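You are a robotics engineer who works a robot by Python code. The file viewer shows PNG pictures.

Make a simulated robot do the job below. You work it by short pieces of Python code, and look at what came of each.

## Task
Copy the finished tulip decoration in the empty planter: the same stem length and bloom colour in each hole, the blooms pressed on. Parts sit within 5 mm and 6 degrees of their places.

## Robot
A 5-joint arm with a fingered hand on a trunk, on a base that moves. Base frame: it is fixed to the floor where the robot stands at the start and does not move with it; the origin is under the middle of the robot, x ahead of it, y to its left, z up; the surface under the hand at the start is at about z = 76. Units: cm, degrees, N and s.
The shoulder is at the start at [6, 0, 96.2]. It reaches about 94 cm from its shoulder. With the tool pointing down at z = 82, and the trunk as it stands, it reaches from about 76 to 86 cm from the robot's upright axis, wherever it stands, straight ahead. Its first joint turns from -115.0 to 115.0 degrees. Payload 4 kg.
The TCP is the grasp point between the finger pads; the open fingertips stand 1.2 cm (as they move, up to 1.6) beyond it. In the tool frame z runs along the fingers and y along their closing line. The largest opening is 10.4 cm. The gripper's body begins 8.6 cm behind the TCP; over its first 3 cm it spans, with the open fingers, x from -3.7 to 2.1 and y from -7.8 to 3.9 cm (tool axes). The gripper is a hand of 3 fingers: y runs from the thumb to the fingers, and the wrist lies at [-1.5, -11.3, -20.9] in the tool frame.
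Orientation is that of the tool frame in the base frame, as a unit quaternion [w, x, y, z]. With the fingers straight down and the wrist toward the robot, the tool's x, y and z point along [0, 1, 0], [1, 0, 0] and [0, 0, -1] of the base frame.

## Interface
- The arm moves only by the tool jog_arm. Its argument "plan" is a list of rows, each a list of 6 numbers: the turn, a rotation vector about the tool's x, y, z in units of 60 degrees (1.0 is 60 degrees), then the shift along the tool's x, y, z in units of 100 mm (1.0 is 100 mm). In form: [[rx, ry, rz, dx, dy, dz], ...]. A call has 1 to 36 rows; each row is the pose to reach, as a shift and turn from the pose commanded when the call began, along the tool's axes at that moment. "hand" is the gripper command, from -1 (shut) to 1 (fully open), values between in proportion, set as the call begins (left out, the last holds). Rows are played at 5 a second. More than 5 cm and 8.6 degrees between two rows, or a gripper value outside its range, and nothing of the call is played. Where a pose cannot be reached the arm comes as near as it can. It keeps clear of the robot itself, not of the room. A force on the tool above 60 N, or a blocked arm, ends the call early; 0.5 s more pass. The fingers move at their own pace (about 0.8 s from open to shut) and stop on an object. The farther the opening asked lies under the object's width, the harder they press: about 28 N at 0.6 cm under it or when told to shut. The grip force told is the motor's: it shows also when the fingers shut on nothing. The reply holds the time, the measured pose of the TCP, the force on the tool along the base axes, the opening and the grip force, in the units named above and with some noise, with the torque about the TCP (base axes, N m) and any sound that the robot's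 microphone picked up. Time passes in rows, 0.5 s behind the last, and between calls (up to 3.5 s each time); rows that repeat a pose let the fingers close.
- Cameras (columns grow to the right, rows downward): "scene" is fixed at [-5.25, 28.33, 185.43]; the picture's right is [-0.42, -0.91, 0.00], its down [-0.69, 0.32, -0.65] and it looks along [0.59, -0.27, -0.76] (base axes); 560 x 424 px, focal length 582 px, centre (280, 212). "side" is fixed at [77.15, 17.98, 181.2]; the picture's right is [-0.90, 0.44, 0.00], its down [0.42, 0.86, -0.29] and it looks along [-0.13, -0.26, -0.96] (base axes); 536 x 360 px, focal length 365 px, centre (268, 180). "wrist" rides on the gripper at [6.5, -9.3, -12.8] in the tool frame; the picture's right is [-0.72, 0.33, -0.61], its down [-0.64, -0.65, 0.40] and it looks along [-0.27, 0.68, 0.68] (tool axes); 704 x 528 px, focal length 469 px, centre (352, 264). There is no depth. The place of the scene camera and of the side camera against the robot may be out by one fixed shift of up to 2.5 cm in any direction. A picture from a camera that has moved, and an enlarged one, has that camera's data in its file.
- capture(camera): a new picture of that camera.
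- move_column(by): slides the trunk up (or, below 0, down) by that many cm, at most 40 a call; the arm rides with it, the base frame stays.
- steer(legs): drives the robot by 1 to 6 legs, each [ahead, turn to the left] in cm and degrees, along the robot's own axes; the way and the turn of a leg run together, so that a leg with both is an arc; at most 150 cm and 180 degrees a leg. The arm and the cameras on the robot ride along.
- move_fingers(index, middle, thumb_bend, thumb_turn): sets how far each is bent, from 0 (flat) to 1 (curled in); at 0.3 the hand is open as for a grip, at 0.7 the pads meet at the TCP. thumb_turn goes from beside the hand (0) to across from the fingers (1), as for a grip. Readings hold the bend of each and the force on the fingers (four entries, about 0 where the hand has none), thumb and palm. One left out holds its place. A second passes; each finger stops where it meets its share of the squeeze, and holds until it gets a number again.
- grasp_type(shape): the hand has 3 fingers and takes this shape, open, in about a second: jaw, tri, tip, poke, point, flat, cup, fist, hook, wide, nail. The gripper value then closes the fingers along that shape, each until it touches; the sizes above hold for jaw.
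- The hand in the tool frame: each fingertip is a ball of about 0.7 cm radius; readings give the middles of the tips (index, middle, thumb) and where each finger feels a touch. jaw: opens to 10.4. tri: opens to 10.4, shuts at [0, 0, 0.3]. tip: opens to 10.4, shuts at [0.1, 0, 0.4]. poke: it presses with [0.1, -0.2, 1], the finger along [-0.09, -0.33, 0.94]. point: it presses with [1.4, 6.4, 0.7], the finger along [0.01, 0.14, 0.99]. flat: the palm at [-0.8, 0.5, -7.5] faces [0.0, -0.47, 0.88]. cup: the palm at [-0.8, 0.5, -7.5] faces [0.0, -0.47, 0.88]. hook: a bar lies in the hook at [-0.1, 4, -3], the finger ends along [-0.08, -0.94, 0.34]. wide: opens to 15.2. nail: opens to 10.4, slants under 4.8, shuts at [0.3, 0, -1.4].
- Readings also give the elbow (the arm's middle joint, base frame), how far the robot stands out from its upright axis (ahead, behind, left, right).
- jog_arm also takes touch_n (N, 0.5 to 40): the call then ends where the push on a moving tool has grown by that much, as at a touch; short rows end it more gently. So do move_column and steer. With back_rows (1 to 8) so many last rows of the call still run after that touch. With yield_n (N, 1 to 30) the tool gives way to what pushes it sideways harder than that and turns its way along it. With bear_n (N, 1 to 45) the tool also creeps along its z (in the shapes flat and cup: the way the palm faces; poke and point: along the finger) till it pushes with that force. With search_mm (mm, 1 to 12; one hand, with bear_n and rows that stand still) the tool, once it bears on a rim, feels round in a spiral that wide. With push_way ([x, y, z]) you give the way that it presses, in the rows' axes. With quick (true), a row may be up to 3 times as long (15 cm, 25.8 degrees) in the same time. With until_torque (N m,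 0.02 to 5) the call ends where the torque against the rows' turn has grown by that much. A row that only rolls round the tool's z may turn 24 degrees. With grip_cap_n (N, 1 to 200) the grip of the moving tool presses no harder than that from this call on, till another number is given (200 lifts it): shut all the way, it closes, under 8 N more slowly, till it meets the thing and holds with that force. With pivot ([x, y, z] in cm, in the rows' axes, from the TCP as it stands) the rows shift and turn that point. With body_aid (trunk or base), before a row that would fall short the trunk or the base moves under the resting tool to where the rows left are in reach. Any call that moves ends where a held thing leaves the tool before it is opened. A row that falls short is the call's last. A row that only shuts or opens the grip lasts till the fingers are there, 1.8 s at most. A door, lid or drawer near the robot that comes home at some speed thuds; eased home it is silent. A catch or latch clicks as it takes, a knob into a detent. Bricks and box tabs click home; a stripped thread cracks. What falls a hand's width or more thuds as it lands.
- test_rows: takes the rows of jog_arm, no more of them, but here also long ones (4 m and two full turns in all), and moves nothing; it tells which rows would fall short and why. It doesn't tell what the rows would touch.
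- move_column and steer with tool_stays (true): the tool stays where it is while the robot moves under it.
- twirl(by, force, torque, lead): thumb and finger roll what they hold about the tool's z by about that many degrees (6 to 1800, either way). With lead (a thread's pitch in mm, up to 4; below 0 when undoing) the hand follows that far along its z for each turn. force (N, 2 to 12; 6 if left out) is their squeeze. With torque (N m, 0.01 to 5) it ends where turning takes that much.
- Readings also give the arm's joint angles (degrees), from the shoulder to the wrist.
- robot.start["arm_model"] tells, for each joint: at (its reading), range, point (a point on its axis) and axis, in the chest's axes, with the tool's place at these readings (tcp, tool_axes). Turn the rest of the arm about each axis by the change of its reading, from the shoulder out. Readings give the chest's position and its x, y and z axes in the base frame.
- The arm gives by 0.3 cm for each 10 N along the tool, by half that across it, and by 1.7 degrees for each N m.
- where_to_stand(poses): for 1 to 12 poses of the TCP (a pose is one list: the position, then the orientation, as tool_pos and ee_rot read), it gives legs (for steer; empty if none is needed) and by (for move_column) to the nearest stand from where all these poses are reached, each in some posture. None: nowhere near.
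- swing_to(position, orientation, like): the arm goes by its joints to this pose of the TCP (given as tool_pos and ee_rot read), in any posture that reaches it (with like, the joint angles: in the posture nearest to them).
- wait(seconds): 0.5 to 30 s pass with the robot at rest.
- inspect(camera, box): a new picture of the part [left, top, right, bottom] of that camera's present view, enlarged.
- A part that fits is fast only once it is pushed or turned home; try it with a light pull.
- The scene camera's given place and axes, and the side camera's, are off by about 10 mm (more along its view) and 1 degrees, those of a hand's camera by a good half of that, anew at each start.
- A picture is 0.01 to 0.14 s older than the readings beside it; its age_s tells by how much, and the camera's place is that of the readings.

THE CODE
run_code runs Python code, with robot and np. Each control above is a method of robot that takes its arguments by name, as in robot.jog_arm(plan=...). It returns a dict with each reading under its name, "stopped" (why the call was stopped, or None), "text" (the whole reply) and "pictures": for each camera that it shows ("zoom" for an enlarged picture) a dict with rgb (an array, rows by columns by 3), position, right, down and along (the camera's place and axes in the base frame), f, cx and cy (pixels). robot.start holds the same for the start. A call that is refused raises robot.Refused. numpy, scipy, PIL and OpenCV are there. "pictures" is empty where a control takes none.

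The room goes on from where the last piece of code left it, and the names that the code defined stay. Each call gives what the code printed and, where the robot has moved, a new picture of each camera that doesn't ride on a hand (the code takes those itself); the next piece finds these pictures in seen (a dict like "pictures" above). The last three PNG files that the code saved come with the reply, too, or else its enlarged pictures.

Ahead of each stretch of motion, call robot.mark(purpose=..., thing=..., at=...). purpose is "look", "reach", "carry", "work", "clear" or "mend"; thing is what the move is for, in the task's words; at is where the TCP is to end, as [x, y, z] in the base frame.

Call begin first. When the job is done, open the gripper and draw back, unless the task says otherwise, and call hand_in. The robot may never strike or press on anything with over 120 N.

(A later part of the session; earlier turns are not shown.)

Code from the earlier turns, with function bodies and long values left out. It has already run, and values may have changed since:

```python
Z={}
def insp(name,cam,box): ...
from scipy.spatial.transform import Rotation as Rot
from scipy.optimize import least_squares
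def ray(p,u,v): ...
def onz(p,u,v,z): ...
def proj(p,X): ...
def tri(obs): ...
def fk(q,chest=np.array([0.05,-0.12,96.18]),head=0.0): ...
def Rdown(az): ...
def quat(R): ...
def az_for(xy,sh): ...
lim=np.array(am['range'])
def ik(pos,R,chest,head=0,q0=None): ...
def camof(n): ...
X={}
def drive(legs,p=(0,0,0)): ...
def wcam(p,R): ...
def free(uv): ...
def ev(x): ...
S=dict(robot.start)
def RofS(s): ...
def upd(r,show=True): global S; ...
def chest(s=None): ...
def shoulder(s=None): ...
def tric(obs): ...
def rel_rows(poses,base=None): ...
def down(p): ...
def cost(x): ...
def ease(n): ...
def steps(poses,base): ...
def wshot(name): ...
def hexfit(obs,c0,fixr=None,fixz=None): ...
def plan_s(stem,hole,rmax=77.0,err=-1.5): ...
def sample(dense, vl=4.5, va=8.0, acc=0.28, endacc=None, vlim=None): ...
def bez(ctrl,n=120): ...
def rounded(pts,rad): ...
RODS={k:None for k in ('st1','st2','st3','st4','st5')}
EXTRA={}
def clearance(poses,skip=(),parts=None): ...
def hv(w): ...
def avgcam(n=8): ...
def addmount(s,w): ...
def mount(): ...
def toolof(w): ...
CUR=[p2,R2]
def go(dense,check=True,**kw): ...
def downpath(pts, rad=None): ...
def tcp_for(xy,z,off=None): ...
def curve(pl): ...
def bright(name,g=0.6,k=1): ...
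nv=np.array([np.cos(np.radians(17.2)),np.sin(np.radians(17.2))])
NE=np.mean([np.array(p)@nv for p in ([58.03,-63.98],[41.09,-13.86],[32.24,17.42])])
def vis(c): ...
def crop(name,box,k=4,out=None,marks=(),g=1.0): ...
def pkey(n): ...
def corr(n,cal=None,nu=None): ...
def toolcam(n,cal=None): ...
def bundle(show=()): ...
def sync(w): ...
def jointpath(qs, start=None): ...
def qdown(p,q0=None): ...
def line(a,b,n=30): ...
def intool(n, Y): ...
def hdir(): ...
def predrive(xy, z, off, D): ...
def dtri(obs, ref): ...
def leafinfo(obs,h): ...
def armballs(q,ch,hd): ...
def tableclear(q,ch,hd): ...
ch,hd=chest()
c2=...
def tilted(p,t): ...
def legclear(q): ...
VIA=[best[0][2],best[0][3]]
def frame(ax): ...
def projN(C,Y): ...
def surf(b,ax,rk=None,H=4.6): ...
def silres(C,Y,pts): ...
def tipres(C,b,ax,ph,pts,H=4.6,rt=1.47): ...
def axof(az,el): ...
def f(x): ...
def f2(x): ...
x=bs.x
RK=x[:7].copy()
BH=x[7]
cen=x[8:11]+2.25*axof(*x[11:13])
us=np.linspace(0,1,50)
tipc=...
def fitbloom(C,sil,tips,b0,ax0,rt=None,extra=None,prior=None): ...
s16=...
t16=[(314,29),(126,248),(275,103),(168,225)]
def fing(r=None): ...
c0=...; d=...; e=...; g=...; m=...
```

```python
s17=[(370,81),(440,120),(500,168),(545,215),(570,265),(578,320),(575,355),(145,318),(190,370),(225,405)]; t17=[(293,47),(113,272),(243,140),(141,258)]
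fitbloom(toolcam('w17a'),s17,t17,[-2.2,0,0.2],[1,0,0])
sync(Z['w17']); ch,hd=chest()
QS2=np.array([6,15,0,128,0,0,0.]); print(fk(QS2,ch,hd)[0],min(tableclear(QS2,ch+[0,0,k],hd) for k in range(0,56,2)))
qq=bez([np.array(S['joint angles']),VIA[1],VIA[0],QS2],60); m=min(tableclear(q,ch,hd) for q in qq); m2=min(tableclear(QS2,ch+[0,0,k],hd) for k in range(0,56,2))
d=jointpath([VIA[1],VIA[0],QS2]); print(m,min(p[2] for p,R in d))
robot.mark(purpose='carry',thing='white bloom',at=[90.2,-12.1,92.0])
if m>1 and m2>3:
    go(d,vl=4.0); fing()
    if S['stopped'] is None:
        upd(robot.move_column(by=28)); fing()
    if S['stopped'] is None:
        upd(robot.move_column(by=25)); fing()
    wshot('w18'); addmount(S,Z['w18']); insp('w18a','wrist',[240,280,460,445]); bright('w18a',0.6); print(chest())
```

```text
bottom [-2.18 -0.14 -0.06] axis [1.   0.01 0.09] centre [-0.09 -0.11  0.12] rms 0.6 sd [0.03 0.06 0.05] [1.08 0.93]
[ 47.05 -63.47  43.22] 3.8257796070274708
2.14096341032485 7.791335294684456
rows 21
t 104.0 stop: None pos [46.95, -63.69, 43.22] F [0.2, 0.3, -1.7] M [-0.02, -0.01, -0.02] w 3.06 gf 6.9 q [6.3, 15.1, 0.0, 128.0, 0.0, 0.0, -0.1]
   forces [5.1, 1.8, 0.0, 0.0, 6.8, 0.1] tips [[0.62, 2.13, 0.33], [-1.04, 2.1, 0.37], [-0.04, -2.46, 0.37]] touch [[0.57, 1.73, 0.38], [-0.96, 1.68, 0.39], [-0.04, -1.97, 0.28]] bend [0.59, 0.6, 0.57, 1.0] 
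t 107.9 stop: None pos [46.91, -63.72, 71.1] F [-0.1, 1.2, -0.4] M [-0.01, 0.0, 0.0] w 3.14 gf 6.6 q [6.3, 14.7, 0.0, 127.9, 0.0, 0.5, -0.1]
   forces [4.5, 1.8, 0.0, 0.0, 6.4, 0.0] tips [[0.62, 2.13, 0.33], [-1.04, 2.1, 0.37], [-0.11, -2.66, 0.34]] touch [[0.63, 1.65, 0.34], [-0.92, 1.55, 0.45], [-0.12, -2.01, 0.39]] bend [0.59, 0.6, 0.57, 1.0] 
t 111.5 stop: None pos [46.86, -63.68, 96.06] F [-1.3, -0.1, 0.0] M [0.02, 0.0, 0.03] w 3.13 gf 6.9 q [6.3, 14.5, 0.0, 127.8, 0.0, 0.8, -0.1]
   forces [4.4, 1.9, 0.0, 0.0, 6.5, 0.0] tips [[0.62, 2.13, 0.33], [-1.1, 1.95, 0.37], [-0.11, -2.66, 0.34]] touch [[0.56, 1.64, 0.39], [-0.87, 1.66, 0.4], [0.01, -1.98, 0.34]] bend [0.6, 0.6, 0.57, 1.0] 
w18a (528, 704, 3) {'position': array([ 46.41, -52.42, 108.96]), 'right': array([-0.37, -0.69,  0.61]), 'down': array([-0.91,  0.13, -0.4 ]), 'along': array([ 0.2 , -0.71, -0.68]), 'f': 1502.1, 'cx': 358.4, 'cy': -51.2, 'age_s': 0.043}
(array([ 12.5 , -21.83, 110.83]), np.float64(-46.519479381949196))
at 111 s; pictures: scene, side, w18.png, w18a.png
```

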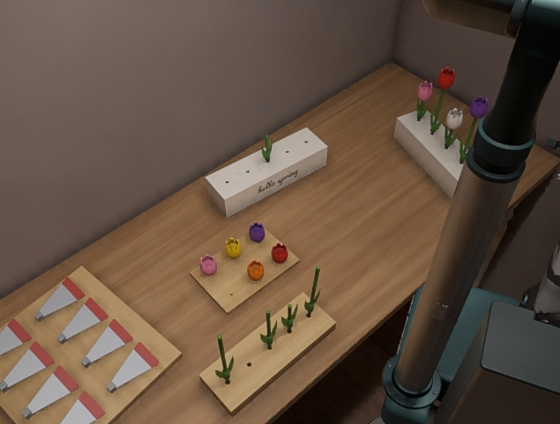

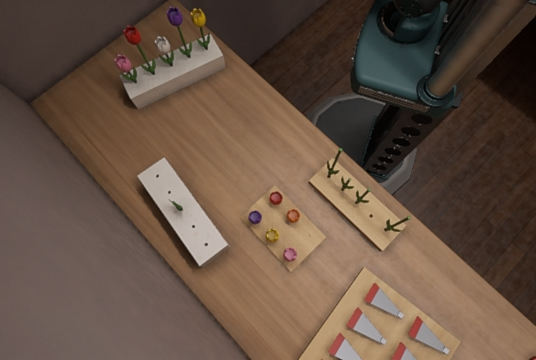

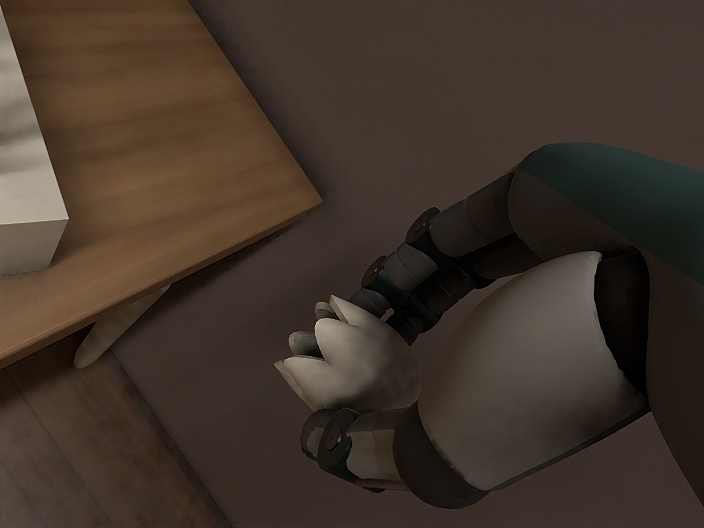

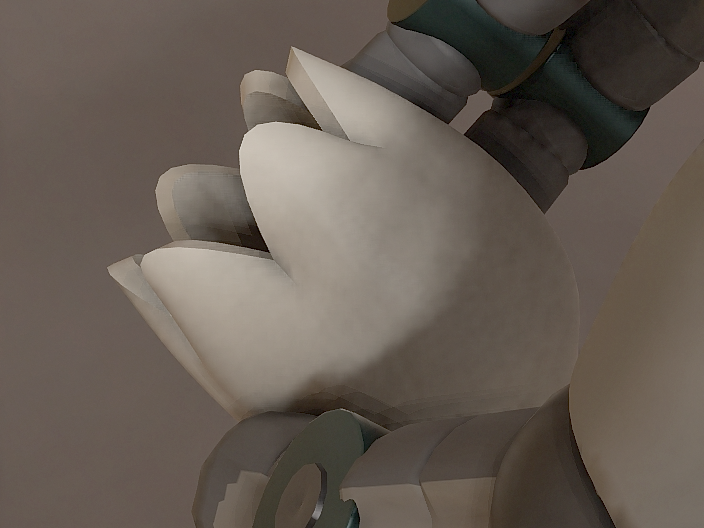

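```python
s18=[(370,81),(440,120),(500,168),(545,215),(570,265),(579,320),(576,355),(145,321),(190,372),(225,407)]; t18=[(293,47),(108,269),(243,143),(142,262),(160,180),(244,78)]
BB,BA=fitbloom(toolcam('w18a'),s18,t18,[-2.2,0,0.2],[1,0,0])
sync(Z['w18']); ch,hd=chest()
def ikaxis(target,bt,at,q0,up=np.array([0,0,1.])):
    idx=[0,1,3,5,6]; ch,hd=chest()
    def f(x):
        q=np.zeros(7);q[idx]=x; p,R,_=fk(q,ch,hd); return np.r_[p+R@bt-target,20*(R@at-up)]
    s=least_squares(f,np.array(q0,float)[idx],bounds=(lim[idx,0],lim[idx,1])); q=np.zeros(7); q[idx]=s.x; return q,np.linalg.norm(s.fun)
tgt=np.r_[X['top3'][:2],91.33+1.6]
for r7 in (90,-90):
    q,e=ikaxis(tgt,BB,BA,[-57,60,0,90,0,-60,r7]); p,R,pts=fk(q,ch,hd); print(q,e,p,R.T,pts[5],pts[3])
```

```text
bottom [-2.18 -0.18 -0.1 ] axis [0.99 0.02 0.1 ] centre [-0.09 -0.14  0.1 ] rms 0.66 sd [0.03 0.06 0.05] [0.99 0.83]
[-54.59  65.5    0.    88.19   0.   -68.74  92.45] 0.00016825384801411693 [ 90.19 -12.25  95.12] [[-0.08 -0.05  1.  ]
 [ 0.71 -0.71  0.02]
 [ 0.7   0.71  0.1 ]] [ 67.6  -18.96  91.39] [ 48.73 -21.63 121.52]
[ -57.24  115.02    0.     12.3     0.    -83.94 -172.  ] 28.39905124455415 [ 89.11 -14.48  93.95] [[ 0.28 -0.95 -0.1 ]
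 [ 0.95  0.29 -0.11]
 [ 0.13 -0.06  0.99]] [ 75.21 -15.1   74.58] [ 45.28 -20.76  93.1 ]
at 111 s; pictures: none, as the robot has not moved
```

```python
qt,e=ikaxis(tgt,BB,BA,[-57,60,0,90,0,-60,90]); qa,e=ikaxis(tgt+[-2,0,12],BB,BA,qt)
qv=np.array([-20,5,0,125,0,-25,40.])
d=jointpath([qv,qa,qt]); HB={'bloom':([0,0,0],2.4),'fing':([-0.25,3,0],1.7),'fing2':([-0.25,4.2,-3.5],2.0),'thumb1':([0,-3,0],1.0),'thumb2':([0,-4.5,-3.5],1.4)}
cl=clearance(d,skip=['top3'],parts=HB); cl2=clearance(d,parts=HB); print(cl,cl2,np.array([p for p,R in d[::12]]))
if cl[0][0]>3 and cl2[0][0]>0.8:
    go(d,endacc=0.2); fing(); wshot('w19'); addmount(S,Z['w19']); print(toolof(Z['w19'])[0],CUR[0])
    insp('s19a','scene',[240,110,300,160]); insp('d19a','side',[145,180,205,225])
```

```text
[(-0.1, 'model_p', 'bloom'), (2.3, 'model_y', 'bloom'), (5.1, 'model_r', 'fing')] [(-0.1, 'model_p', 'bloom'), (1.2, 'top3', 'bloom'), (2.3, 'model_y', 'bloom')] [[ 46.89 -63.71  96.11]
 [ 55.63 -61.66 100.48]
 [ 64.36 -57.65 104.16]
 [ 72.4  -51.85 106.96]
 [ 79.17 -44.69 108.62]
 [ 84.31 -36.83 108.95]
 [ 87.7  -29.04 107.92]
 [ 89.52 -22.1  105.64]
 [ 90.18 -16.67 102.42]
 [ 90.22 -13.27  98.67]]
at 111 s; pictures: none, as the robot has not moved
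```

```python
qv=np.array([-28,-12,0,130,0,-5,30.])
d=jointpath([qv,qa,qt]); cl=clearance(d,skip=['top3'],parts=HB); cl2=clearance(d,parts=HB); print(cl,cl2,np.array([p for p,R in d[::12]]))
if cl[0][0]>4 and cl2[0][0]>0.8:
    go(d,endacc=0.2); fing(); wshot('w19'); addmount(S,Z['w19']); print(toolof(Z['w19'])[0],CUR[0])
    insp('s19a','scene',[240,110,300,160]); insp('d19a','side',[145,180,205,225])
```

```text
[(2.7, 'model_p', 'bloom'), (3.4, 'model_y', 'bloom'), (9.2, 'model_r', 'fing')] [(1.2, 'top3', 'bloom'), (2.7, 'model_p', 'bloom'), (3.4, 'model_y', 'bloom')] [[ 46.89 -63.71  96.11]
 [ 55.38 -59.16 102.  ]
 [ 63.53 -53.65 106.42]
 [ 71.14 -47.3  109.58]
 [ 77.83 -40.31 111.38]
 [ 83.21 -33.09 111.6 ]
 [ 87.02 -26.18 110.15]
 [ 89.24 -20.21 107.23]
 [ 90.14 -15.71 103.26]
 [ 90.24 -13.02  98.89]]
at 111 s; pictures: none, as the robot has not moved
```

```python
qv=np.array([-30,-20,0,125,0,2,25.])
d=jointpath([qv,qa,qt]); cl=clearance(d,skip=['top3'],parts=HB); cl2=clearance(d,parts=HB); print(cl,cl2)
if cl[0][0]>4 and cl2[0][0]>0.8:
    go(d,endacc=0.2); fing(); wshot('w19'); addmount(S,Z['w19']); print(toolof(Z['w19'])[0],CUR[0])
    insp('s19a','scene',[240,110,300,160]); insp('d19a','side',[145,180,205,225])
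```

```text
[(5.2, 'model_p', 'bloom'), (5.4, 'model_y', 'bloom'), (12.2, 'model_r', 'fing')] [(1.2, 'top3', 'bloom'), (5.2, 'model_p', 'bloom'), (5.4, 'model_y', 'bloom')]
rows 23
t 116.5 stop: None pos [90.44, -12.24, 95.14] F [0.0, -0.7, -0.1] M [-0.02, -0.02, 0.0] w 3.13 gf 6.9 q [-54.7, 65.5, 0.0, 87.9, 0.0, -68.3, 92.5]
   forces [4.3, 1.7, 0.0, 0.1, 6.1, 0.0] tips [[0.62, 2.13, 0.33], [-1.1, 1.95, 0.37], [-0.07, -2.52, 0.3]] touch [[0.59, 1.7, 0.4], [-0.81, 1.61, 0.39], [-0.11, -2.03, 0.31]] bend [0.6, 0.6, 0.58, 1.0] 
[ 90.24 -12.4   95.16] [ 90.19 -12.25  95.12]
s19a (424, 560, 3) {'position': array([ -5.25,  28.33, 185.43]), 'right': array([-0.42, -0.91,  0.  ]), 'down': array([-0.69,  0.32, -0.65]), 'along': array([ 0.59, -0.27, -0.76]), 'f': 4939.3, 'cx': 364.8, 'cy': 865.0, 'age_s': 0.028}
d19a (360, 536, 3) {'position': array([ 77.15,  17.98, 181.2 ]), 'right': array([-0.9 ,  0.44,  0.  ]), 'down': array([ 0.42,  0.86, -0.29]), 'along': array([-0.13, -0.26, -0.96]), 'f': 2921.4, 'cx': 1012.0, 'cy': 0.0, 'age_s': 0.047}
at 116 s; pictures: scene, side, w19.png, s19a.png, d19a.png
```

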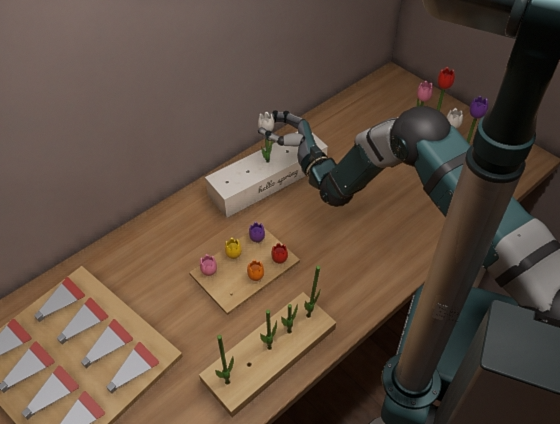

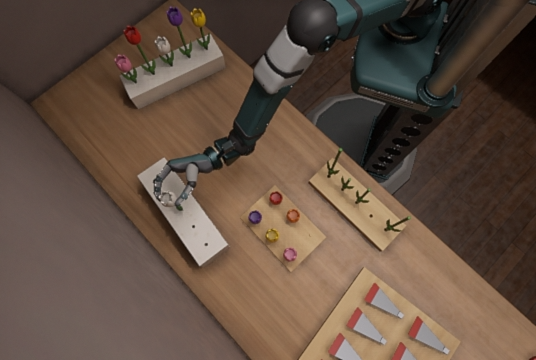

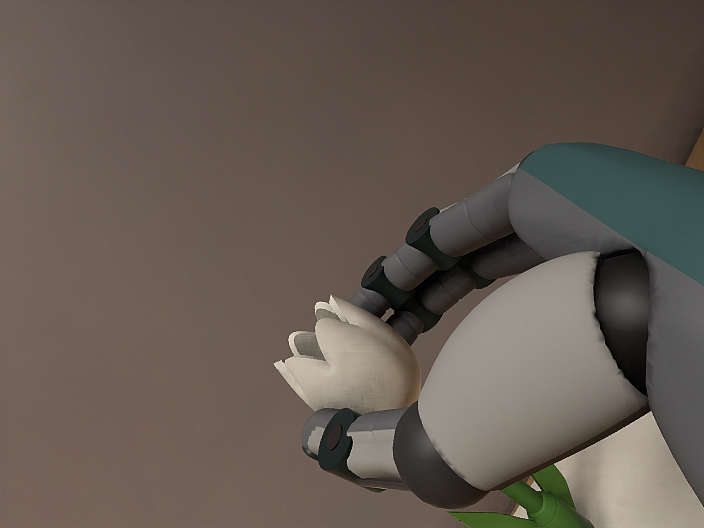

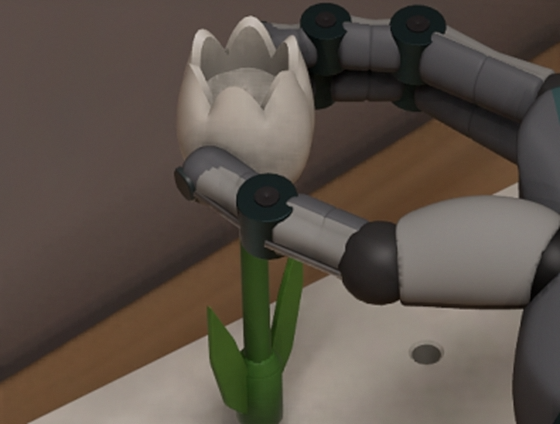

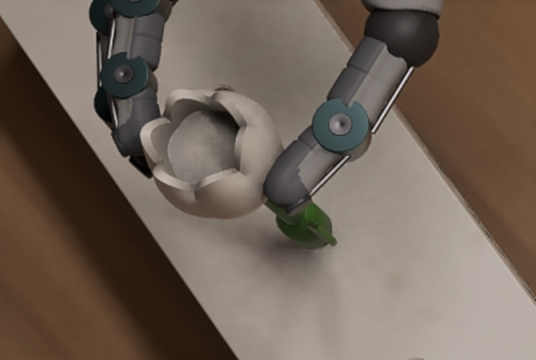

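```python
crop('w19',[240,280,460,445],3,'w19c')
ss=[(189,60),(180,90),(177,115),(180,145),(305,70),(312,100),(314,125),(308,160),(298,180)]; ts=[(249,17),(293,38),(292,70),(241,88),(194,68),(203,31)]
sd_=[(255,102),(275,125),(283,148),(255,206),(235,216),(210,218),(185,212),(165,197),(150,172)]; td=[(177,93),(220,99),(237,140),(211,180),(165,178),(143,132)]
Cs,Cd=corr('s19a'),corr('d19a')
b1,a1=fitbloom(Cs,ss,ts,tgt,[0,0,1],rt=1.46,extra=lambda b,a,ph:np.r_[silres(Cd,surf(b,a,H=BH),sd_)/2,tipres(Cd,b,a,ph,td,BH,1.46)/5])
b2,a2=fitbloom(corr('w18a') if False else toolcam('w18a'),s18,t18,[-2.2,0,0.2],[1,0,0])
p,R=toolof(Z['w19']); print(p+R@b2,(R@a2).round(3)); p,R=np.array(S['tool_pos']),RofS(S); print(p+R@b2,(R@a2).round(3))
print(X['top3'],X['h3'],proj(Cs,X['h4']),proj(Cs,X['top3']-[0,0,3]))
```

```text
bottom [ 90.37 -12.09  92.8 ] axis [ 0.02 -0.01  1.  ] centre [ 90.41 -12.1   94.9 ] rms 0.49 sd [0.06 0.05 0.06] [1.2  1.01]
bottom [-2.18 -0.18 -0.12] axis [0.99 0.02 0.1 ] centre [-0.09 -0.14  0.08] rms 0.66 sd [0.03 0.06 0.05] [0.99 0.83]
[ 90.21 -12.24  92.97] [ 0. -0.  1.]
[ 90.4  -12.08  92.96] [ 0. -0.  1.]
[ 90.17 -12.09  91.33] [ 90.13 -12.12  82.94] [426.31 353.5 ] [255.55 302.58]
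at 116 s; pictures: w19c.png
```

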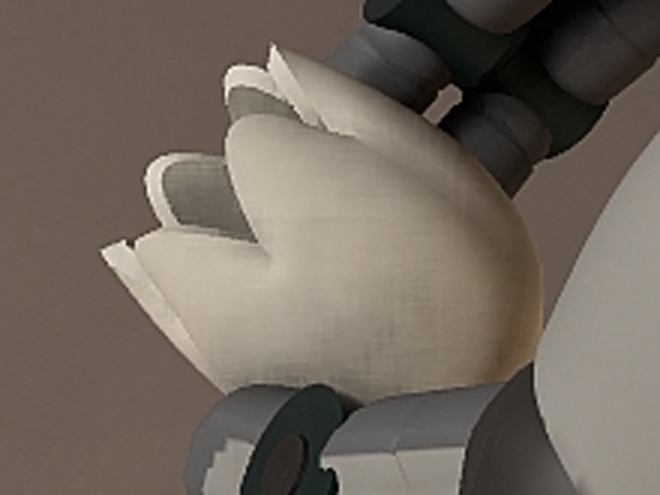

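```python
sync(Z['w19']); c0=CUR[0].copy(); R_=CUR[1].copy()
def fixpath(pts,rad): return [(p,R_) for p in (rounded([CUR[0]]+pts,rad) if len(pts)>1 else np.linspace(CUR[0],pts[0],30))]
robot.mark(purpose='work',thing='white bloom',at=(c0+[-0.2,0,-3.05]).round(1).tolist())
d=fixpath([c0+[-0.2,0.02,-0.7],c0+[-0.2,0.02,-3.4]],[0.3])
r=go(d,vl=0.35,acc=1,touch_n=5); fing(); print(r['text'].split('\n')[-3:])
wshot('w20'); print(toolof(Z['w20'])[0]); insp('s20a','scene',[240,110,300,160]); insp('d20a','side',[145,180,205,225])
```

```text
rows 11
t 119.1 stop: None pos [90.16, -12.26, 91.94] F [0.4, 0.1, 3.2] M [0.0, 0.0, -0.02] w 3.07 gf 6.3 q [-54.7, 70.2, 0.0, 85.0, 0.0, -70.4, 92.5]
   forces [4.1, 1.8, 0.2, 0.1, 5.7, 0.1] tips [[0.62, 2.13, 0.33], [-1.13, 2.0, 0.33], [0.16, -2.53, 0.3]] touch [[0.63, 1.75, 0.45], [-1.03, 1.47, 0.39], [0.08, -1.89, 0.32]] bend [0.6, 0.61, 0.57, 1.0] snap
['chest position: [12.48, -21.83, 110.84]', 'chest axes: [[0.6881, -0.7256, 0.0002], [0.7256, 0.6881, 0.0], [-0.0002, 0.0001, 1.0]]', 'heard: snap']
[ 90.05 -12.23  92.01]
s20a (424, 560, 3) {'position': array([ -5.25,  28.33, 185.43]), 'right': array([-0.42, -0.91,  0.  ]), 'down': array([-0.69,  0.32, -0.65]), 'along': array([ 0.59, -0.27, -0.76]), 'f': 4939.3, 'cx': 364.8, 'cy': 865.0, 'age_s': 0.049}
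d20a (360, 536, 3) {'position': array([ 77.15,  17.98, 181.2 ]), 'right': array([-0.9 ,  0.44,  0.  ]), 'down': array([ 0.42,  0.86, -0.29]), 'along': array([-0.13, -0.26, -0.96]), 'f': 2921.4, 'cx': 1012.0, 'cy': 0.0, 'age_s': 0.034}
at 119 s; pictures: scene, side, w20.png, s20a.png, d20a.png
```

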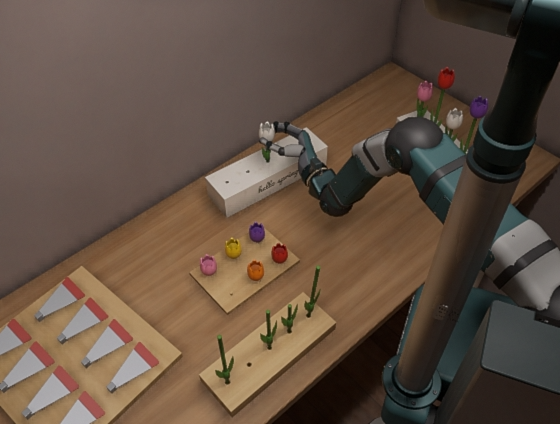

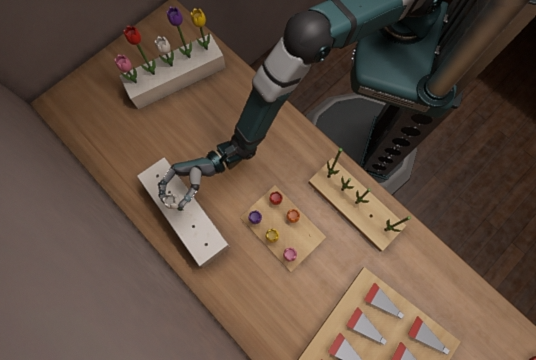

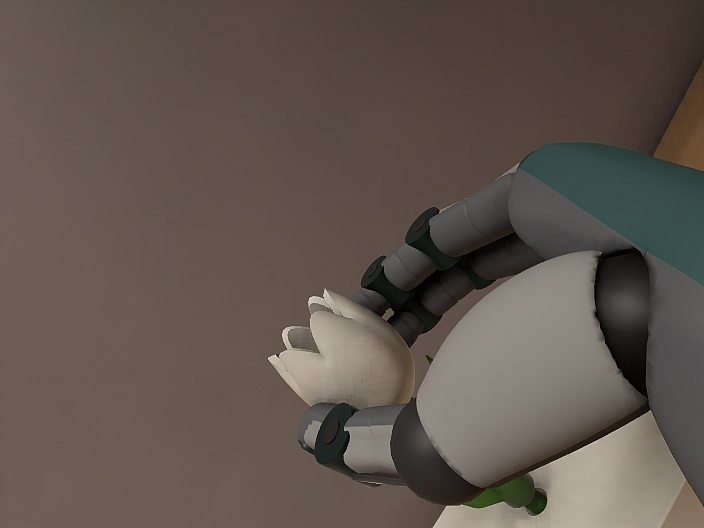

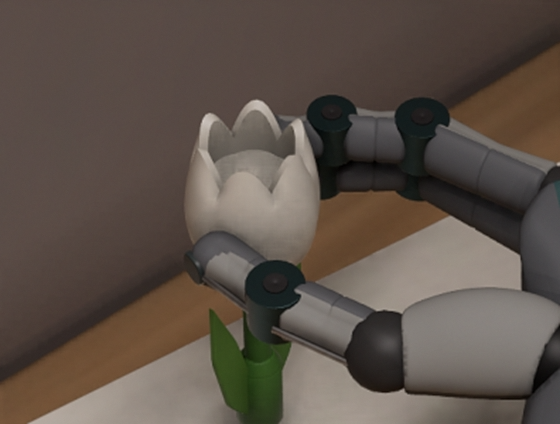

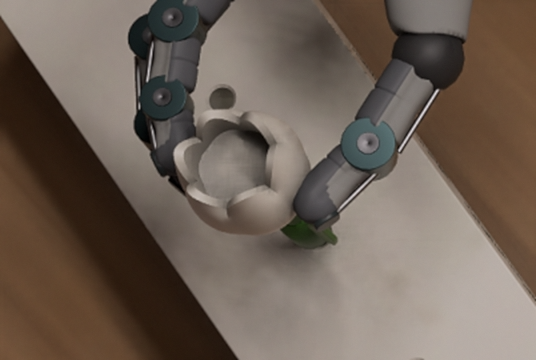

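```python
def fit2(ns,ss,ts,nd,sd_,td,b0):
    Cs,Cd=corr(ns),corr(nd)
    return fitbloom(Cs,ss,ts,b0,[0,0,1],rt=1.46,extra=lambda b,a,ph:np.r_[silres(Cd,surf(b,a,H=BH),sd_)/2,tipres(Cd,b,a,ph,td,BH,1.46)/5])
b,a=fit2('s20a',[(196,142),(187,175),(184,200),(187,228),(311,152),(318,185),(320,210),(314,243),(303,264)],[(255,101),(299,122),(298,154),(246,173),(200,152),(209,114)],'d20a',[(282,122),(301,145),(309,170),(282,224),(262,233),(238,235),(213,229),(193,213)],[(210,112),(252,117),(269,158),(243,198),(197,196),(176,151)],[90.2,-12.1,90])
print(b-X['h3'])
b,a=fit2('s_m1',[(133,180),(124,210),(128,243),(145,263),(168,269),(195,261),(215,240),(224,210)],[(181,143),(217,156),(220,187),(186,199),(152,181),(151,155)],'d_m1',[(283,142),(295,172),(315,190),(338,195),(360,186),(371,163),(365,135),(352,113)],[(301,91),(331,92),(343,114),(328,137),(295,139),(281,114)],[75.1,-55,90])
print(b-(X['m_h1']+X['m_h5'])/2)
```

```text
bottom [ 90.28 -12.16  89.84] axis [ 0.01 -0.    1.  ] centre [ 90.29 -12.16  91.94] rms 0.5 sd [0.06 0.05 0.07] [1.21 1.04]
[ 0.14 -0.04  6.89]
bottom [ 75.19 -55.07  90.03] axis [-0.01  0.02  1.  ] centre [ 75.17 -55.02  92.13] rms 0.42 sd [0.08 0.09 0.07] [1.59 1.67]
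[ 0.03 -0.04  7.09]
at 119 s; pictures: none, as the robot has not moved
```

```python
W0=np.array([61.38,9.58]); BL={'pink':W0+[7.79,2.22],'yellow':W0+[9.72,-4.51],'red':W0+[3.97,-13.59],'purple':W0+[11.67,-11.33],'orange':W0+[2.03,-6.79]}
for k,v in BL.items(): EXTRA[k]=(v,81.8,1.9)
del EXTRA['top3']; EXTRA['T3']=(X['h3'][:2],94.5,1.9)
sync(Z['w20']); c0=CUR[0].copy(); R_=CUR[1].copy()
zt=R_[:,2].copy(); zt[2]=0; zt/=np.linalg.norm(zt)
q1,e1=ikaxis(c0-5*zt+[0,0,1.5],np.zeros(3),R_.T@[0,0,1],S['joint angles']); q2,e2=ikaxis(c0-16*zt+[0,0,8],np.zeros(3),R_.T@[0,0,1],q1)
g=np.r_[BL['pink'],79.55]; a=g+[0,0,5]
qa=qdown(a+[0,0,24],[-80,40,0,80,0,10,0]); qb=qdown(a,qa)
d=jointpath([q1,q2,qa,qb])+line(a,g)[1:]
OPEN={'fing':([-0.25,3.7,0.3],1.55),'fing2':([-0.25,4.6,-3.5],2.0),'thumb1':([0,-3.8,0.3],0.9),'thumb2':([0,-4.8,-3.5],1.4)}
SIDE={'fing':([-0.25,3.7,0.3],0.8),'fing2':([-0.25,4.6,-3.5],1.2),'thumb1':([0,-3.8,0.3],0.8),'thumb2':([0,-4.8,-3.5],1.2)}
c1=clearance(d[:25],parts=SIDE); c2=clearance(d[25:],parts=OPEN,skip=['pink']); print(c1,c2,np.array([p for p,R in d[::12]]))
```

```text
Traceback (most recent call last):
  File "code72", line 9, in <module>
    qa=qdown(a+[0,0,24],[-80,40,0,80,0,10,0]); qb=qdown(a,qa)
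                                                  ~~~~~^^^^^^
  File "code34", line 11, in qdown
    def qdown(p,q0=None): return ik(*down(p),*chest(),q0 or [-60,30,0,100,0,10,0])[0]
                                                      ^^^^^^^^^^^^^^^^^^^^^^^^^^^
ValueError: The truth value of an array with more than one element is ambiguous. Use a.any() or a.all()
at 119 s; pictures: none, as the robot has not moved
```

```python
def qdown(p,q0=None): return ik(*down(p),*chest(),[-60,30,0,100,0,10,0] if q0 is None else q0)[0]
qb=qdown(a,qa)
d=jointpath([q1,q2,qa,qb])+line(a,g)[1:]
OPEN={'fing':([-0.25,3.7,0.3],1.55),'fing2':([-0.25,4.6,-3.5],2.0),'thumb1':([0,-3.8,0.3],0.9),'thumb2':([0,-4.8,-3.5],1.4)}
SIDE={'fing':([-0.25,3.7,0.3],0.8),'fing2':([-0.25,4.6,-3.5],1.2),'thumb1':([0,-3.8,0.3],0.8),'thumb2':([0,-4.8,-3.5],1.2)}
c1=clearance(d[:25],parts=SIDE); c2=clearance(d[25:],parts=OPEN); print(c1,c2,np.array([p for p,R in d[::12]]))
def armclear(d):
    ch,hd=chest(); q=np.array(S['joint angles']); res=[]
    obs={k:(X[k][:2],X[k][2]+0.2,0.45) for k in RODS}; obs.update(EXTRA)
    for p,R in d[::6]+[d[-1]]:
        q=ik(p,R,ch,hd,q)[0]
        for c,r in armballs(q,ch,hd)[:12]:
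            res.append((round(float(c[2]-r-76.4),1) if c[:2]@nv>NE-r else 99,'table'))
            for k,(xy,zt_,rr) in obs.items(): res.append((round(float(np.hypot(max(0,np.linalg.norm(c[:2]-xy)-rr),max(0,c[2]-zt_))-r),1),k))
    return min(res)
print(armclear(d))
```

```text
[(1.0, 'T3', 'thumb1'), (9.9, 'red', 'wrist'), (12.2, 'purple', 'flange')] [(-0.2, 'T3', 'fing'), (0.3, 'pink', 'fing'), (3.4, 'orange', 'thumb2')] [[ 90.09 -12.24  91.98]
 [ 88.76 -13.78  92.83]
 [ 87.67 -14.61  93.99]
 [ 87.09 -13.89  95.08]
 [ 86.8  -11.23  95.79]
 [ 86.06  -6.77  96.01]
 [ 83.98  -1.19  95.86]
 [ 80.22   4.35  95.42]
 [ 75.55   8.78  94.25]
 [ 71.46  11.46  91.  ]
 [ 69.17  11.8   84.38]
 [ 69.17  11.8   82.31]
 [ 69.17  11.8   80.24]]
(6.3, 'table')
at 119 s; pictures: none, as the robot has not moved
```

```python
at_=R_.T@[0,0,1]
qseq=[ikaxis(c0+(-5*zt+[0,0,1.2])*u,np.zeros(3),at_,S['joint angles'])[0] for u in (0.5,1.0)]
q3=ikaxis(c0-16*zt+[-3,0,7],np.zeros(3),at_,q1)[0]
d0=jointpath(qseq); d=d0[::4]+[fk(q,*chest())[:2] for q in bez([qseq[1],q3,qa,qb])]+line(a,g)[1:]
c1=clearance(d[:30],parts=SIDE); c2=clearance(d[30:],parts=OPEN,skip=['pink']); print(c1,c2,armclear(d))
robot.mark(purpose='clear',thing='white bloom',at=(c0-5*zt+[0,0,1.2]).round(1).tolist())
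if c1[0][0]>0.8 and c2[0][0]>1.5:
    upd(robot.jog_arm(plan=[[0]*6],hand=hv(6.0))); fing()
    robot.mark(purpose='reach',thing='pink bloom',at=g.round(1).tolist())
    go(d,vlim=lambda p: 2.3 if np.linalg.norm(p-g)<5 else 5); wshot('w21'); addmount(S,Z['w21']); print(toolof(Z['w21'])[0],g)
    insp('w21a','wrist',[240,280,460,445]); insp('s21a','scene',[225,105,318,190])
```

```text
[(1.0, 'T3', 'thumb1'), (9.9, 'red', 'wrist'), (12.2, 'purple', 'flange')] [(0.1, 'T3', 'fing'), (3.4, 'orange', 'thumb2'), (4.0, 'yellow', 'thumb2')] (6.3, 'table')
at 119 s; pictures: none, as the robot has not moved
```

```python
def handparts(w):
    y=w/2+0.72
    return {'fing':([0.6,y,0.4],0.75),'fingm':([-1.07,y,0.4],0.75),'fing1':([0.8,y+0.7,-1.6],1.0),'fing1m':([-1.3,y+0.7,-1.6],1.0),'fing2':([0.9,y*0.6+2.4,-4],1.2),'fing2m':([-1.5,y*0.6+2.4,-4],1.2),'thumb1':([0,-y,0.3],0.8),'thumb15':([0,-y-0.7,-1.5],1.1),'thumb2':([0,-y*0.6-2.5,-3.8],1.3)}
c2=clearance(d,parts=handparts(6),skip=['pink']); print(c2,[clearance(d[i:i+1],parts=handparts(6))[0] for i in range(0,70,6)])
if c2[0][0]>0.7:
    robot.mark(purpose='clear',thing='white bloom',at=(c0-5*zt+[0,0,1.2]).round(1).tolist())
    upd(robot.jog_arm(plan=[[0]*6],hand=hv(6.0))); fing()
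    robot.mark(purpose='reach',thing='pink bloom',at=g.round(1).tolist())
    go(d,vlim=lambda p: 2.3 if np.linalg.norm(p-g)<5 else 5); wshot('w21'); addmount(S,Z['w21']); print(toolof(Z['w21'])[0],g)
    insp('w21a','wrist',[240,280,460,445]); insp('s21a','scene',[225,105,318,190])
```

```text
[(0.2, 'T3', 'fingm'), (3.6, 'orange', 'thumb2'), (4.0, 'yellow', 'thumb15')] [(1.0, 'T3', 'thumb1'), (1.0, 'T3', 'thumb1'), (1.3, 'T3', 'thumb1'), (1.8, 'T3', 'thumb1'), (2.5, 'T3', 'thumb1'), (3.2, 'T3', 'thumb1'), (4.4, 'T3', 'thumb1'), (5.0, 'T3', 'fingm'), (4.6, 'T3', 'fingm'), (3.6, 'T3', 'fingm'), (2.1, 'T3', 'fingm'), (0.6, 'T3', 'fingm')]
at 119 s; pictures: none, as the robot has not moved
```

```python
q3=ikaxis(c0-14*zt+[-9,0,8],np.zeros(3),at_,q1)[0]; qa=qdown(a+[-5,-5,20],[-80,40,0,80,0,10,0])
d=d0[::4]+[fk(q,*chest())[:2] for q in bez([qseq[1],q3,qa,qb])]+line(a,g)[1:]
c2=clearance(d[30:],parts=handparts(6),skip=['pink']); c3=clearance(d[30:],parts=handparts(6)); print(c2,c3,armclear(d),np.array([p for p,R in d[::12]]))
if c2[0][0]>2 and c3[0][0]>0.5:
    robot.mark(purpose='clear',thing='white bloom',at=(c0-5*zt+[0,0,1.2]).round(1).tolist())
    upd(robot.jog_arm(plan=[[0]*6],hand=hv(6.0))); fing()
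    robot.mark(purpose='reach',thing='pink bloom',at=g.round(1).tolist())
    go(d,vlim=lambda p: 2.3 if np.linalg.norm(p-g)<5 else 5); wshot('w21'); addmount(S,Z['w21']); print(toolof(Z['w21'])[0],g)
    insp('w21a','wrist',[240,280,460,445]); insp('s21a','scene',[225,105,318,190])
```

```text
[(3.2, 'T3', 'thumb1'), (3.6, 'orange', 'thumb2'), (4.0, 'yellow', 'thumb15')] [(1.0, 'pink', 'thumb1'), (3.2, 'T3', 'thumb1'), (3.6, 'orange', 'thumb2')] (6.3, 'table') [[ 90.09 -12.24  91.98]
 [ 88.71 -13.69  92.45]
 [ 87.27 -15.12  92.94]
 [ 84.86 -16.53  94.05]
 [ 82.64 -15.98  95.35]
 [ 81.46 -13.39  95.88]
 [ 80.46  -9.47  95.74]
 [ 78.96  -4.92  95.23]
 [ 76.74  -0.41  94.68]
 [ 74.06   3.59  94.11]
 [ 71.52   6.88  93.19]
 [ 69.74   9.49  91.16]
 [ 69.1   11.35  87.07]
 [ 69.17  11.8   83.34]
 [ 69.17  11.8   81.27]]
t 120.3 stop: None pos [90.08, -12.18, 91.7] F [0.3, 0.3, 0.3] M [-0.01, -0.01, 0.0] w 5.93 gf 0.0 q [-54.7, 70.3, 0.0, 85.0, 0.0, -70.3, 92.5]
   forces [0.0, 0.0, 0.0, 0.0, 0.0, 0.0] tips [[0.6, 3.75, 0.45], [-1.14, 3.71, 0.39], [0.05, -3.85, 0.3]] touch None bend [0.47, 0.47, 0.48, 1.0] 
rows 23
t 125.2 stop: None pos [69.01, 12.0, 79.33] F [0.3, 0.1, -0.6] M [0.01, 0.01, 0.0] w 5.96 gf 0.0 q [-81.2, 55.5, 0.0, 89.1, 0.0, -1.3, 0.4]
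[68.97 11.89 79.37] [69.17 11.8  79.55]
w21a (528, 704, 3) {'position': array([57.74, 11.96, 92.29]), 'right': array([ 0.68, -0.41,  0.61]), 'down': array([-0.18, -0.9 , -0.4 ]), 'along': array([ 0.71,  0.16, -0.68]), 'f': 1502.1, 'cx': 358.4, 'cy': -51.2, 'age_s': 0.051}
s21a (424, 560, 3) {'position': array([ -5.25,  28.33, 185.43]), 'right': array([-0.42, -0.91,  0.  ]), 'down': array([-0.69,  0.32, -0.65]), 'along': array([ 0.59, -0.27, -0.76]), 'f': 2905.5, 'cx': 322.4, 'cy': 533.7, 'age_s': 0.036}
at 125 s; pictures: scene, side, w21.png, w21a.png, s21a.png
```

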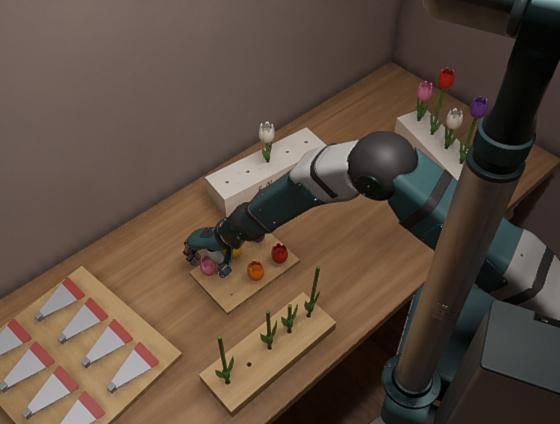

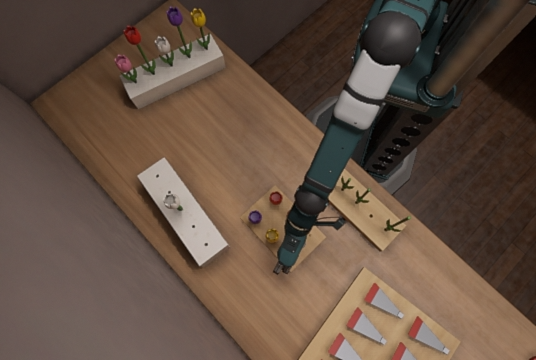

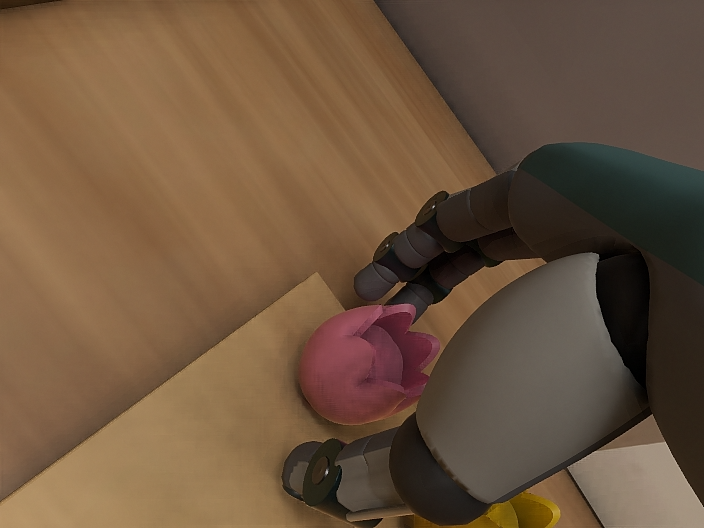

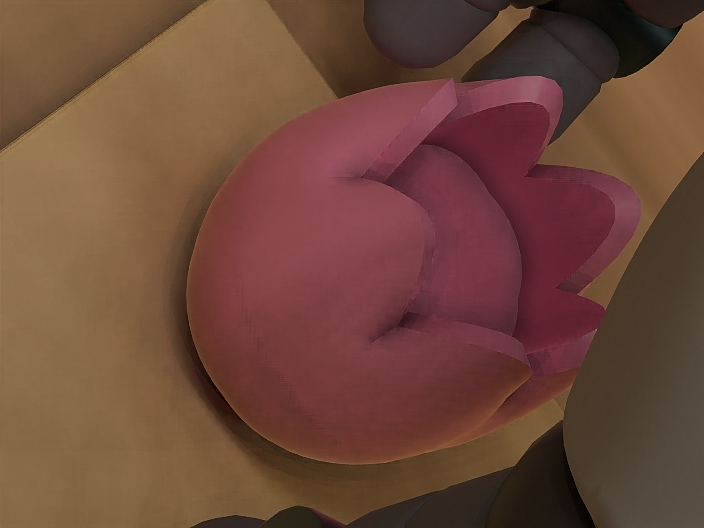

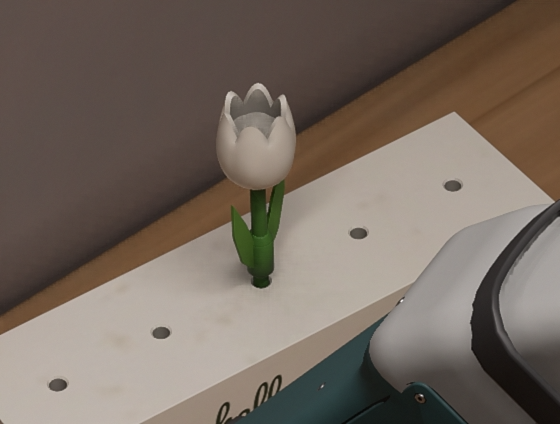

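```python
s21=[(400,84),(340,100),(280,128),(235,170),(203,225),(187,290),(196,350),(225,403),(270,442),(320,461),(365,464),(420,455),(470,438)]; t21=[(449,80),(557,83),(638,205),(529,370),(424,222)]
b,a_=fitbloom(toolcam('w21a'),s21,t21,[0,0,2.2],[0,0,-1])
up=toolof(Z['w21'])[1].T@[0,0,1]
b,a_=fitbloom(toolcam('w21a'),s21,t21,[0,0,2.2],[0,0,-1],extra=lambda b,a,ph:(a-up)*300)
print(intool('w21',np.r_[BL['pink'],X['t_fl'][2]]), intool('w21',onz(corr('w21'),317,272,X['t_bl'][2]))-intool('w21',X['t_bl']))
```

```text
bottom [-0.02 -0.02  2.09] axis [-0.01  0.01 -1.  ] centre [-0.05 -0.01 -0.01] rms 0.94 sd [0.03 0.03 0.06] [0.58 0.69]
bottom [-0.04 -0.02  2.06] axis [ 0.   -0.01 -1.  ] centre [-0.03 -0.03 -0.04] rms 0.94 sd [0.02 0.03 0.05] [0.18 0.18]
[-0.19  0.13  2.21] [-0.04  0.07 -0.  ]
at 125 s; pictures: none, as the robot has not moved
```

```python
sync(Z['w21']); del EXTRA['pink']
upd(robot.jog_arm(plan=[[0,0,0,0,0,-0.03]]*2,hand=-1,grip_cap_n=7)); fing(); CUR[0]=CUR[0]+[0,0,0.3]
def carry_to(g,lift=2.0):
    c0=CUR[0].copy(); top=max(g[2],c0[2])
    pl=list(np.linspace(c0,c0+[0,0,lift],10))+bez([c0+[0,0,lift],np.r_[c0[:2],top+1],np.r_[(c0[:2]*0.15+g[:2]*0.85),top+3.5],g],100)[1:]
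    return curve(pl),c0
g=np.r_[X['st4'][:2],X['st4'][2]+1.3+2.4]
d,c0=carry_to(g); HP=dict(handparts(3.1),bloom=([0,0,0.4],2.0))
cl=clearance(d,parts=HP,skip=['st4']); cl2=clearance(d,parts=HP); print(cl,cl2,armclear(d))
robot.mark(purpose='carry',thing='pink bloom',at=(g-[0,0,2.8]).round(1).tolist())
if S.get('touch') and None not in S['touch'] and cl[0][0]>1.2 and cl2[0][0]>0.8:
    go(d,vl=4.0,vlim=lambda p: 1.5 if p[2]<c0[2]+1.5 else 5,endacc=0.22); fing()
    wshot('w22'); addmount(S,Z['w22']); print(toolof(Z['w22'])[0],g); insp('w22a','wrist',[220,280,460,460])
```

```text
t 126.1 stop: None pos [69.1, 11.91, 79.58] F [-0.3, 0.1, 0.0] M [0.0, -0.02, -0.01] w 4.39 gf 0.1 q [-81.2, 55.0, 0.0, 89.3, 0.0, -1.1, 0.4]
   forces [0.1, 0.1, 0.0, 0.0, 0.0, 0.1] tips [[0.59, 2.74, 0.47], [-1.15, 2.76, 0.45], [0.02, -3.01, 0.26]] touch None bend [0.54, 0.54, 0.52, 1.0] 
[(2.6, 'st5', 'thumb2'), (2.9, 'st3', 'fing1'), (3.3, 'yellow', 'bloom')] [(1.1, 'st4', 'bloom'), (2.6, 'st5', 'thumb2'), (2.9, 'st3', 'fing1')] (6.8, 'st5')
at 126 s; pictures: scene, side
```

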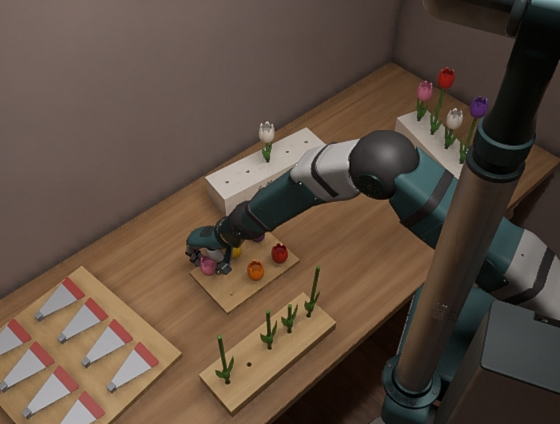

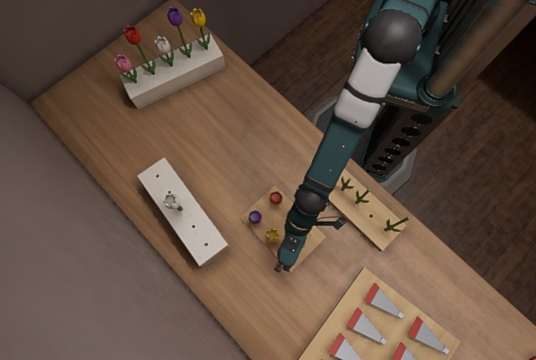

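```python
upd(robot.wait(seconds=0.5)); fing()
if S.get('touch') and None not in S['touch']:
    go(d,vl=4.0,vlim=lambda p: 1.5 if p[2]<c0[2]+1.5 else 5,endacc=0.22); fing()
    wshot('w22'); addmount(S,Z['w22']); print(toolof(Z['w22'])[0],g); insp('w22a','wrist',[220,280,460,460])
```

```text
t 126.8 stop: None pos [69.12, 11.92, 79.59] F [0.5, 0.0, 0.6] M [-0.01, -0.02, 0.03] w 3.11 gf 4.8 q [-81.2, 55.0, 0.0, 89.3, 0.0, -1.1, 0.4]
   forces [0.4, 1.3, 0.1, 0.0, 0.6, 0.0] tips [[0.61, 2.25, 0.43], [-1.08, 2.02, 0.29], [-0.03, -2.79, 0.35]] touch [None, [-0.77, 1.46, 0.37], [-0.05, -2.15, 0.32]] bend [0.58, 0.6, 0.55, 1.0]
at 127 s; pictures: scene, side
```

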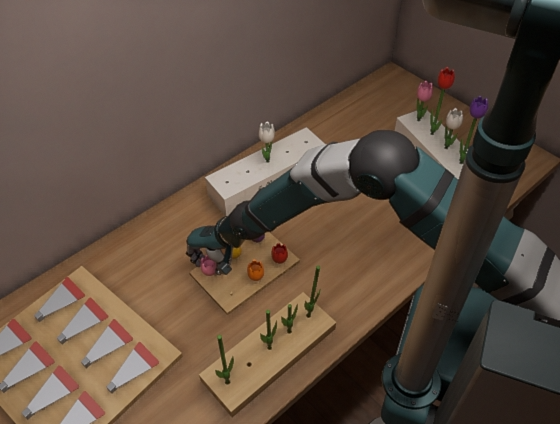

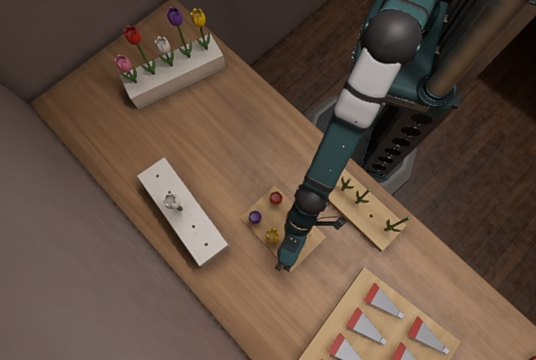

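```python
upd(robot.wait(seconds=0.5)); fing()
wshot('w22'); insp('w22a','wrist',[240,280,460,445])
```

```text
t 127.3 stop: None pos [69.1, 11.91, 79.56] F [0.2, 1.3, 1.3] M [-0.01, 0.02, 0.03] w 2.99 gf 5.5 q [-81.2, 55.0, 0.0, 89.3, 0.0, -1.1, 0.4]
   forces [3.8, 1.4, 0.0, 0.0, 5.1, 0.1] tips [[0.63, 2.11, 0.48], [-1.08, 2.02, 0.29], [-0.02, -2.63, 0.3]] touch [[0.37, 1.58, 0.43], [-0.77, 1.46, 0.32], [0.0, -1.97, 0.42]] bend [0.59, 0.6, 0.57, 1.0] 
w22a (528, 704, 3) {'position': array([57.78, 11.98, 92.55]), 'right': array([ 0.68, -0.41,  0.61]), 'down': array([-0.18, -0.9 , -0.4 ]), 'along': array([ 0.71,  0.16, -0.68]), 'f': 1502.1, 'cx': 358.4, 'cy': -51.2, 'age_s': 0.037}
at 127 s; pictures: scene, side, w22.png, w22a.png
```

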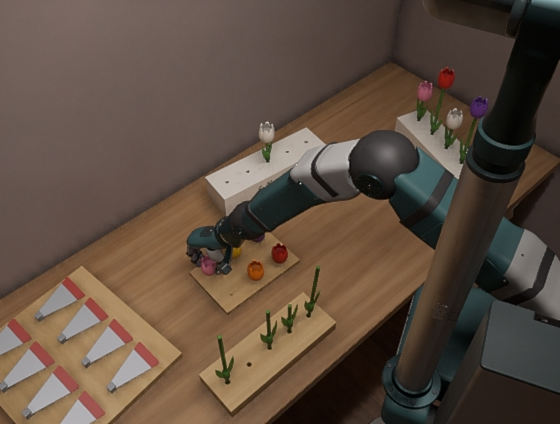

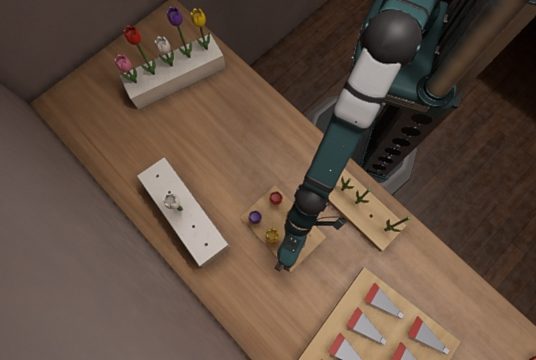

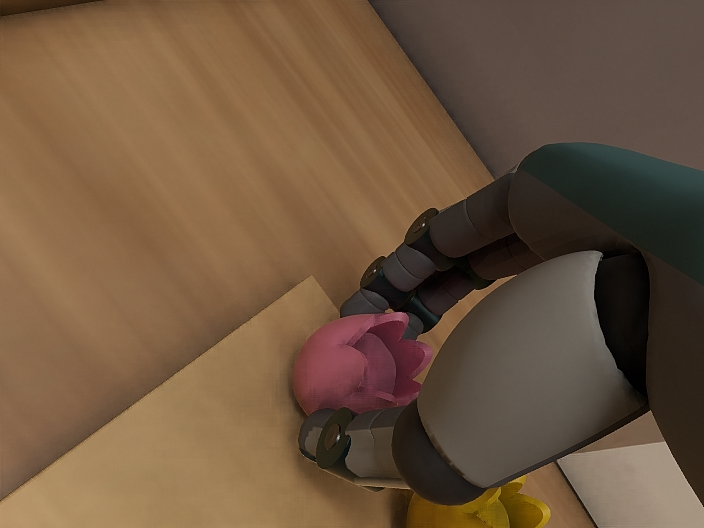

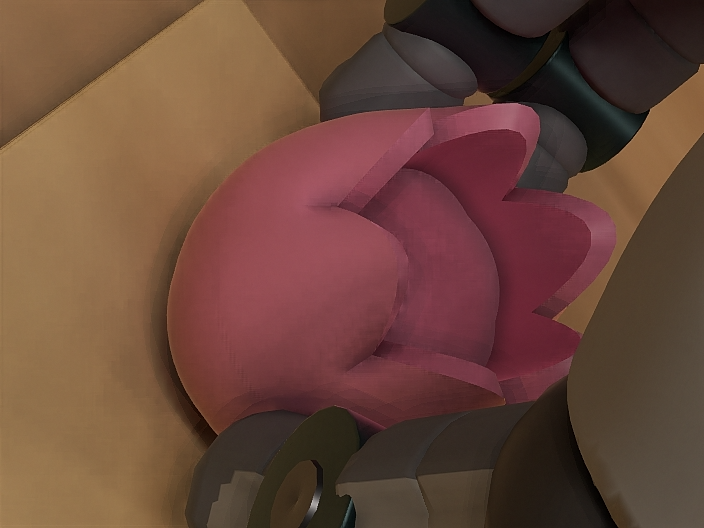

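```python
s22=[(400,109),(340,117),(280,139),(230,175),(190,228),(170,285),(168,335),(180,385),(205,422)]; t22=[(428,108),(533,110),(614,228),(503,400),(398,250)]
b,a_=fitbloom(toolcam('w22a'),s22,t22,[0,0,2.4],[0,0,-1])
g=tcp_for(X['st4'],X['st4'][2]+1.3+2.4,np.r_[b[:2],0]); d,c0=carry_to(g)
go(d,vl=4.0,vlim=lambda p: 1.5 if p[2]<c0[2]+1.5 else 5,endacc=0.22); fing()
wshot('w23'); addmount(S,Z['w23']); print(toolof(Z['w23'])[0],g); insp('w23a','wrist',[240,280,460,445]); insp('d23a','side',[315,150,390,200])
```

```text
bottom [-0.01 -0.19  2.33] axis [-0.02 -0.02 -1.  ] centre [-0.05 -0.23  0.23] rms 0.93 sd [0.03 0.06 0.11] [0.71 0.75]
rows 13
t 130.3 stop: None pos [47.38, 2.54, 92.66] F [0.2, 0.6, 0.5] M [0.01, -0.03, -0.02] w 2.78 gf 5.1 q [-87.6, 12.2, 0.0, 140.0, 0.0, -9.5, -0.3]
   forces [4.1, 1.7, 0.0, 0.0, 5.3, 0.0] tips [[0.62, 2.15, 0.54], [-1.26, 2.07, 0.43], [-0.02, -2.63, 0.3]] touch [[0.39, 1.6, 0.4], [-0.88, 1.51, 0.41], [0.01, -2.0, 0.26]] bend [0.59, 0.6, 0.57, 1.0] 
[47.22  2.55 92.7 ] [47.13  2.57 92.81]
w23a (528, 704, 3) {'position': array([ 35.91,   1.27, 105.5 ]), 'right': array([ 0.72, -0.33,  0.62]), 'down': array([-0.07, -0.91, -0.4 ]), 'along': array([ 0.69,  0.25, -0.68]), 'f': 1502.1, 'cx': 358.4, 'cy': -51.2, 'age_s': 0.023}
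d23a (360, 536, 3) {'position': array([ 77.15,  17.98, 181.2 ]), 'right': array([-0.9 ,  0.44,  0.  ]), 'down': array([ 0.42,  0.86, -0.29]), 'along': array([-0.13, -0.26, -0.96]), 'f': 2609.8, 'cx': -335.9, 'cy': 215.7, 'age_s': 0.027}
at 130 s; pictures: scene, side, w23.png, w23a.png, d23a.png
```

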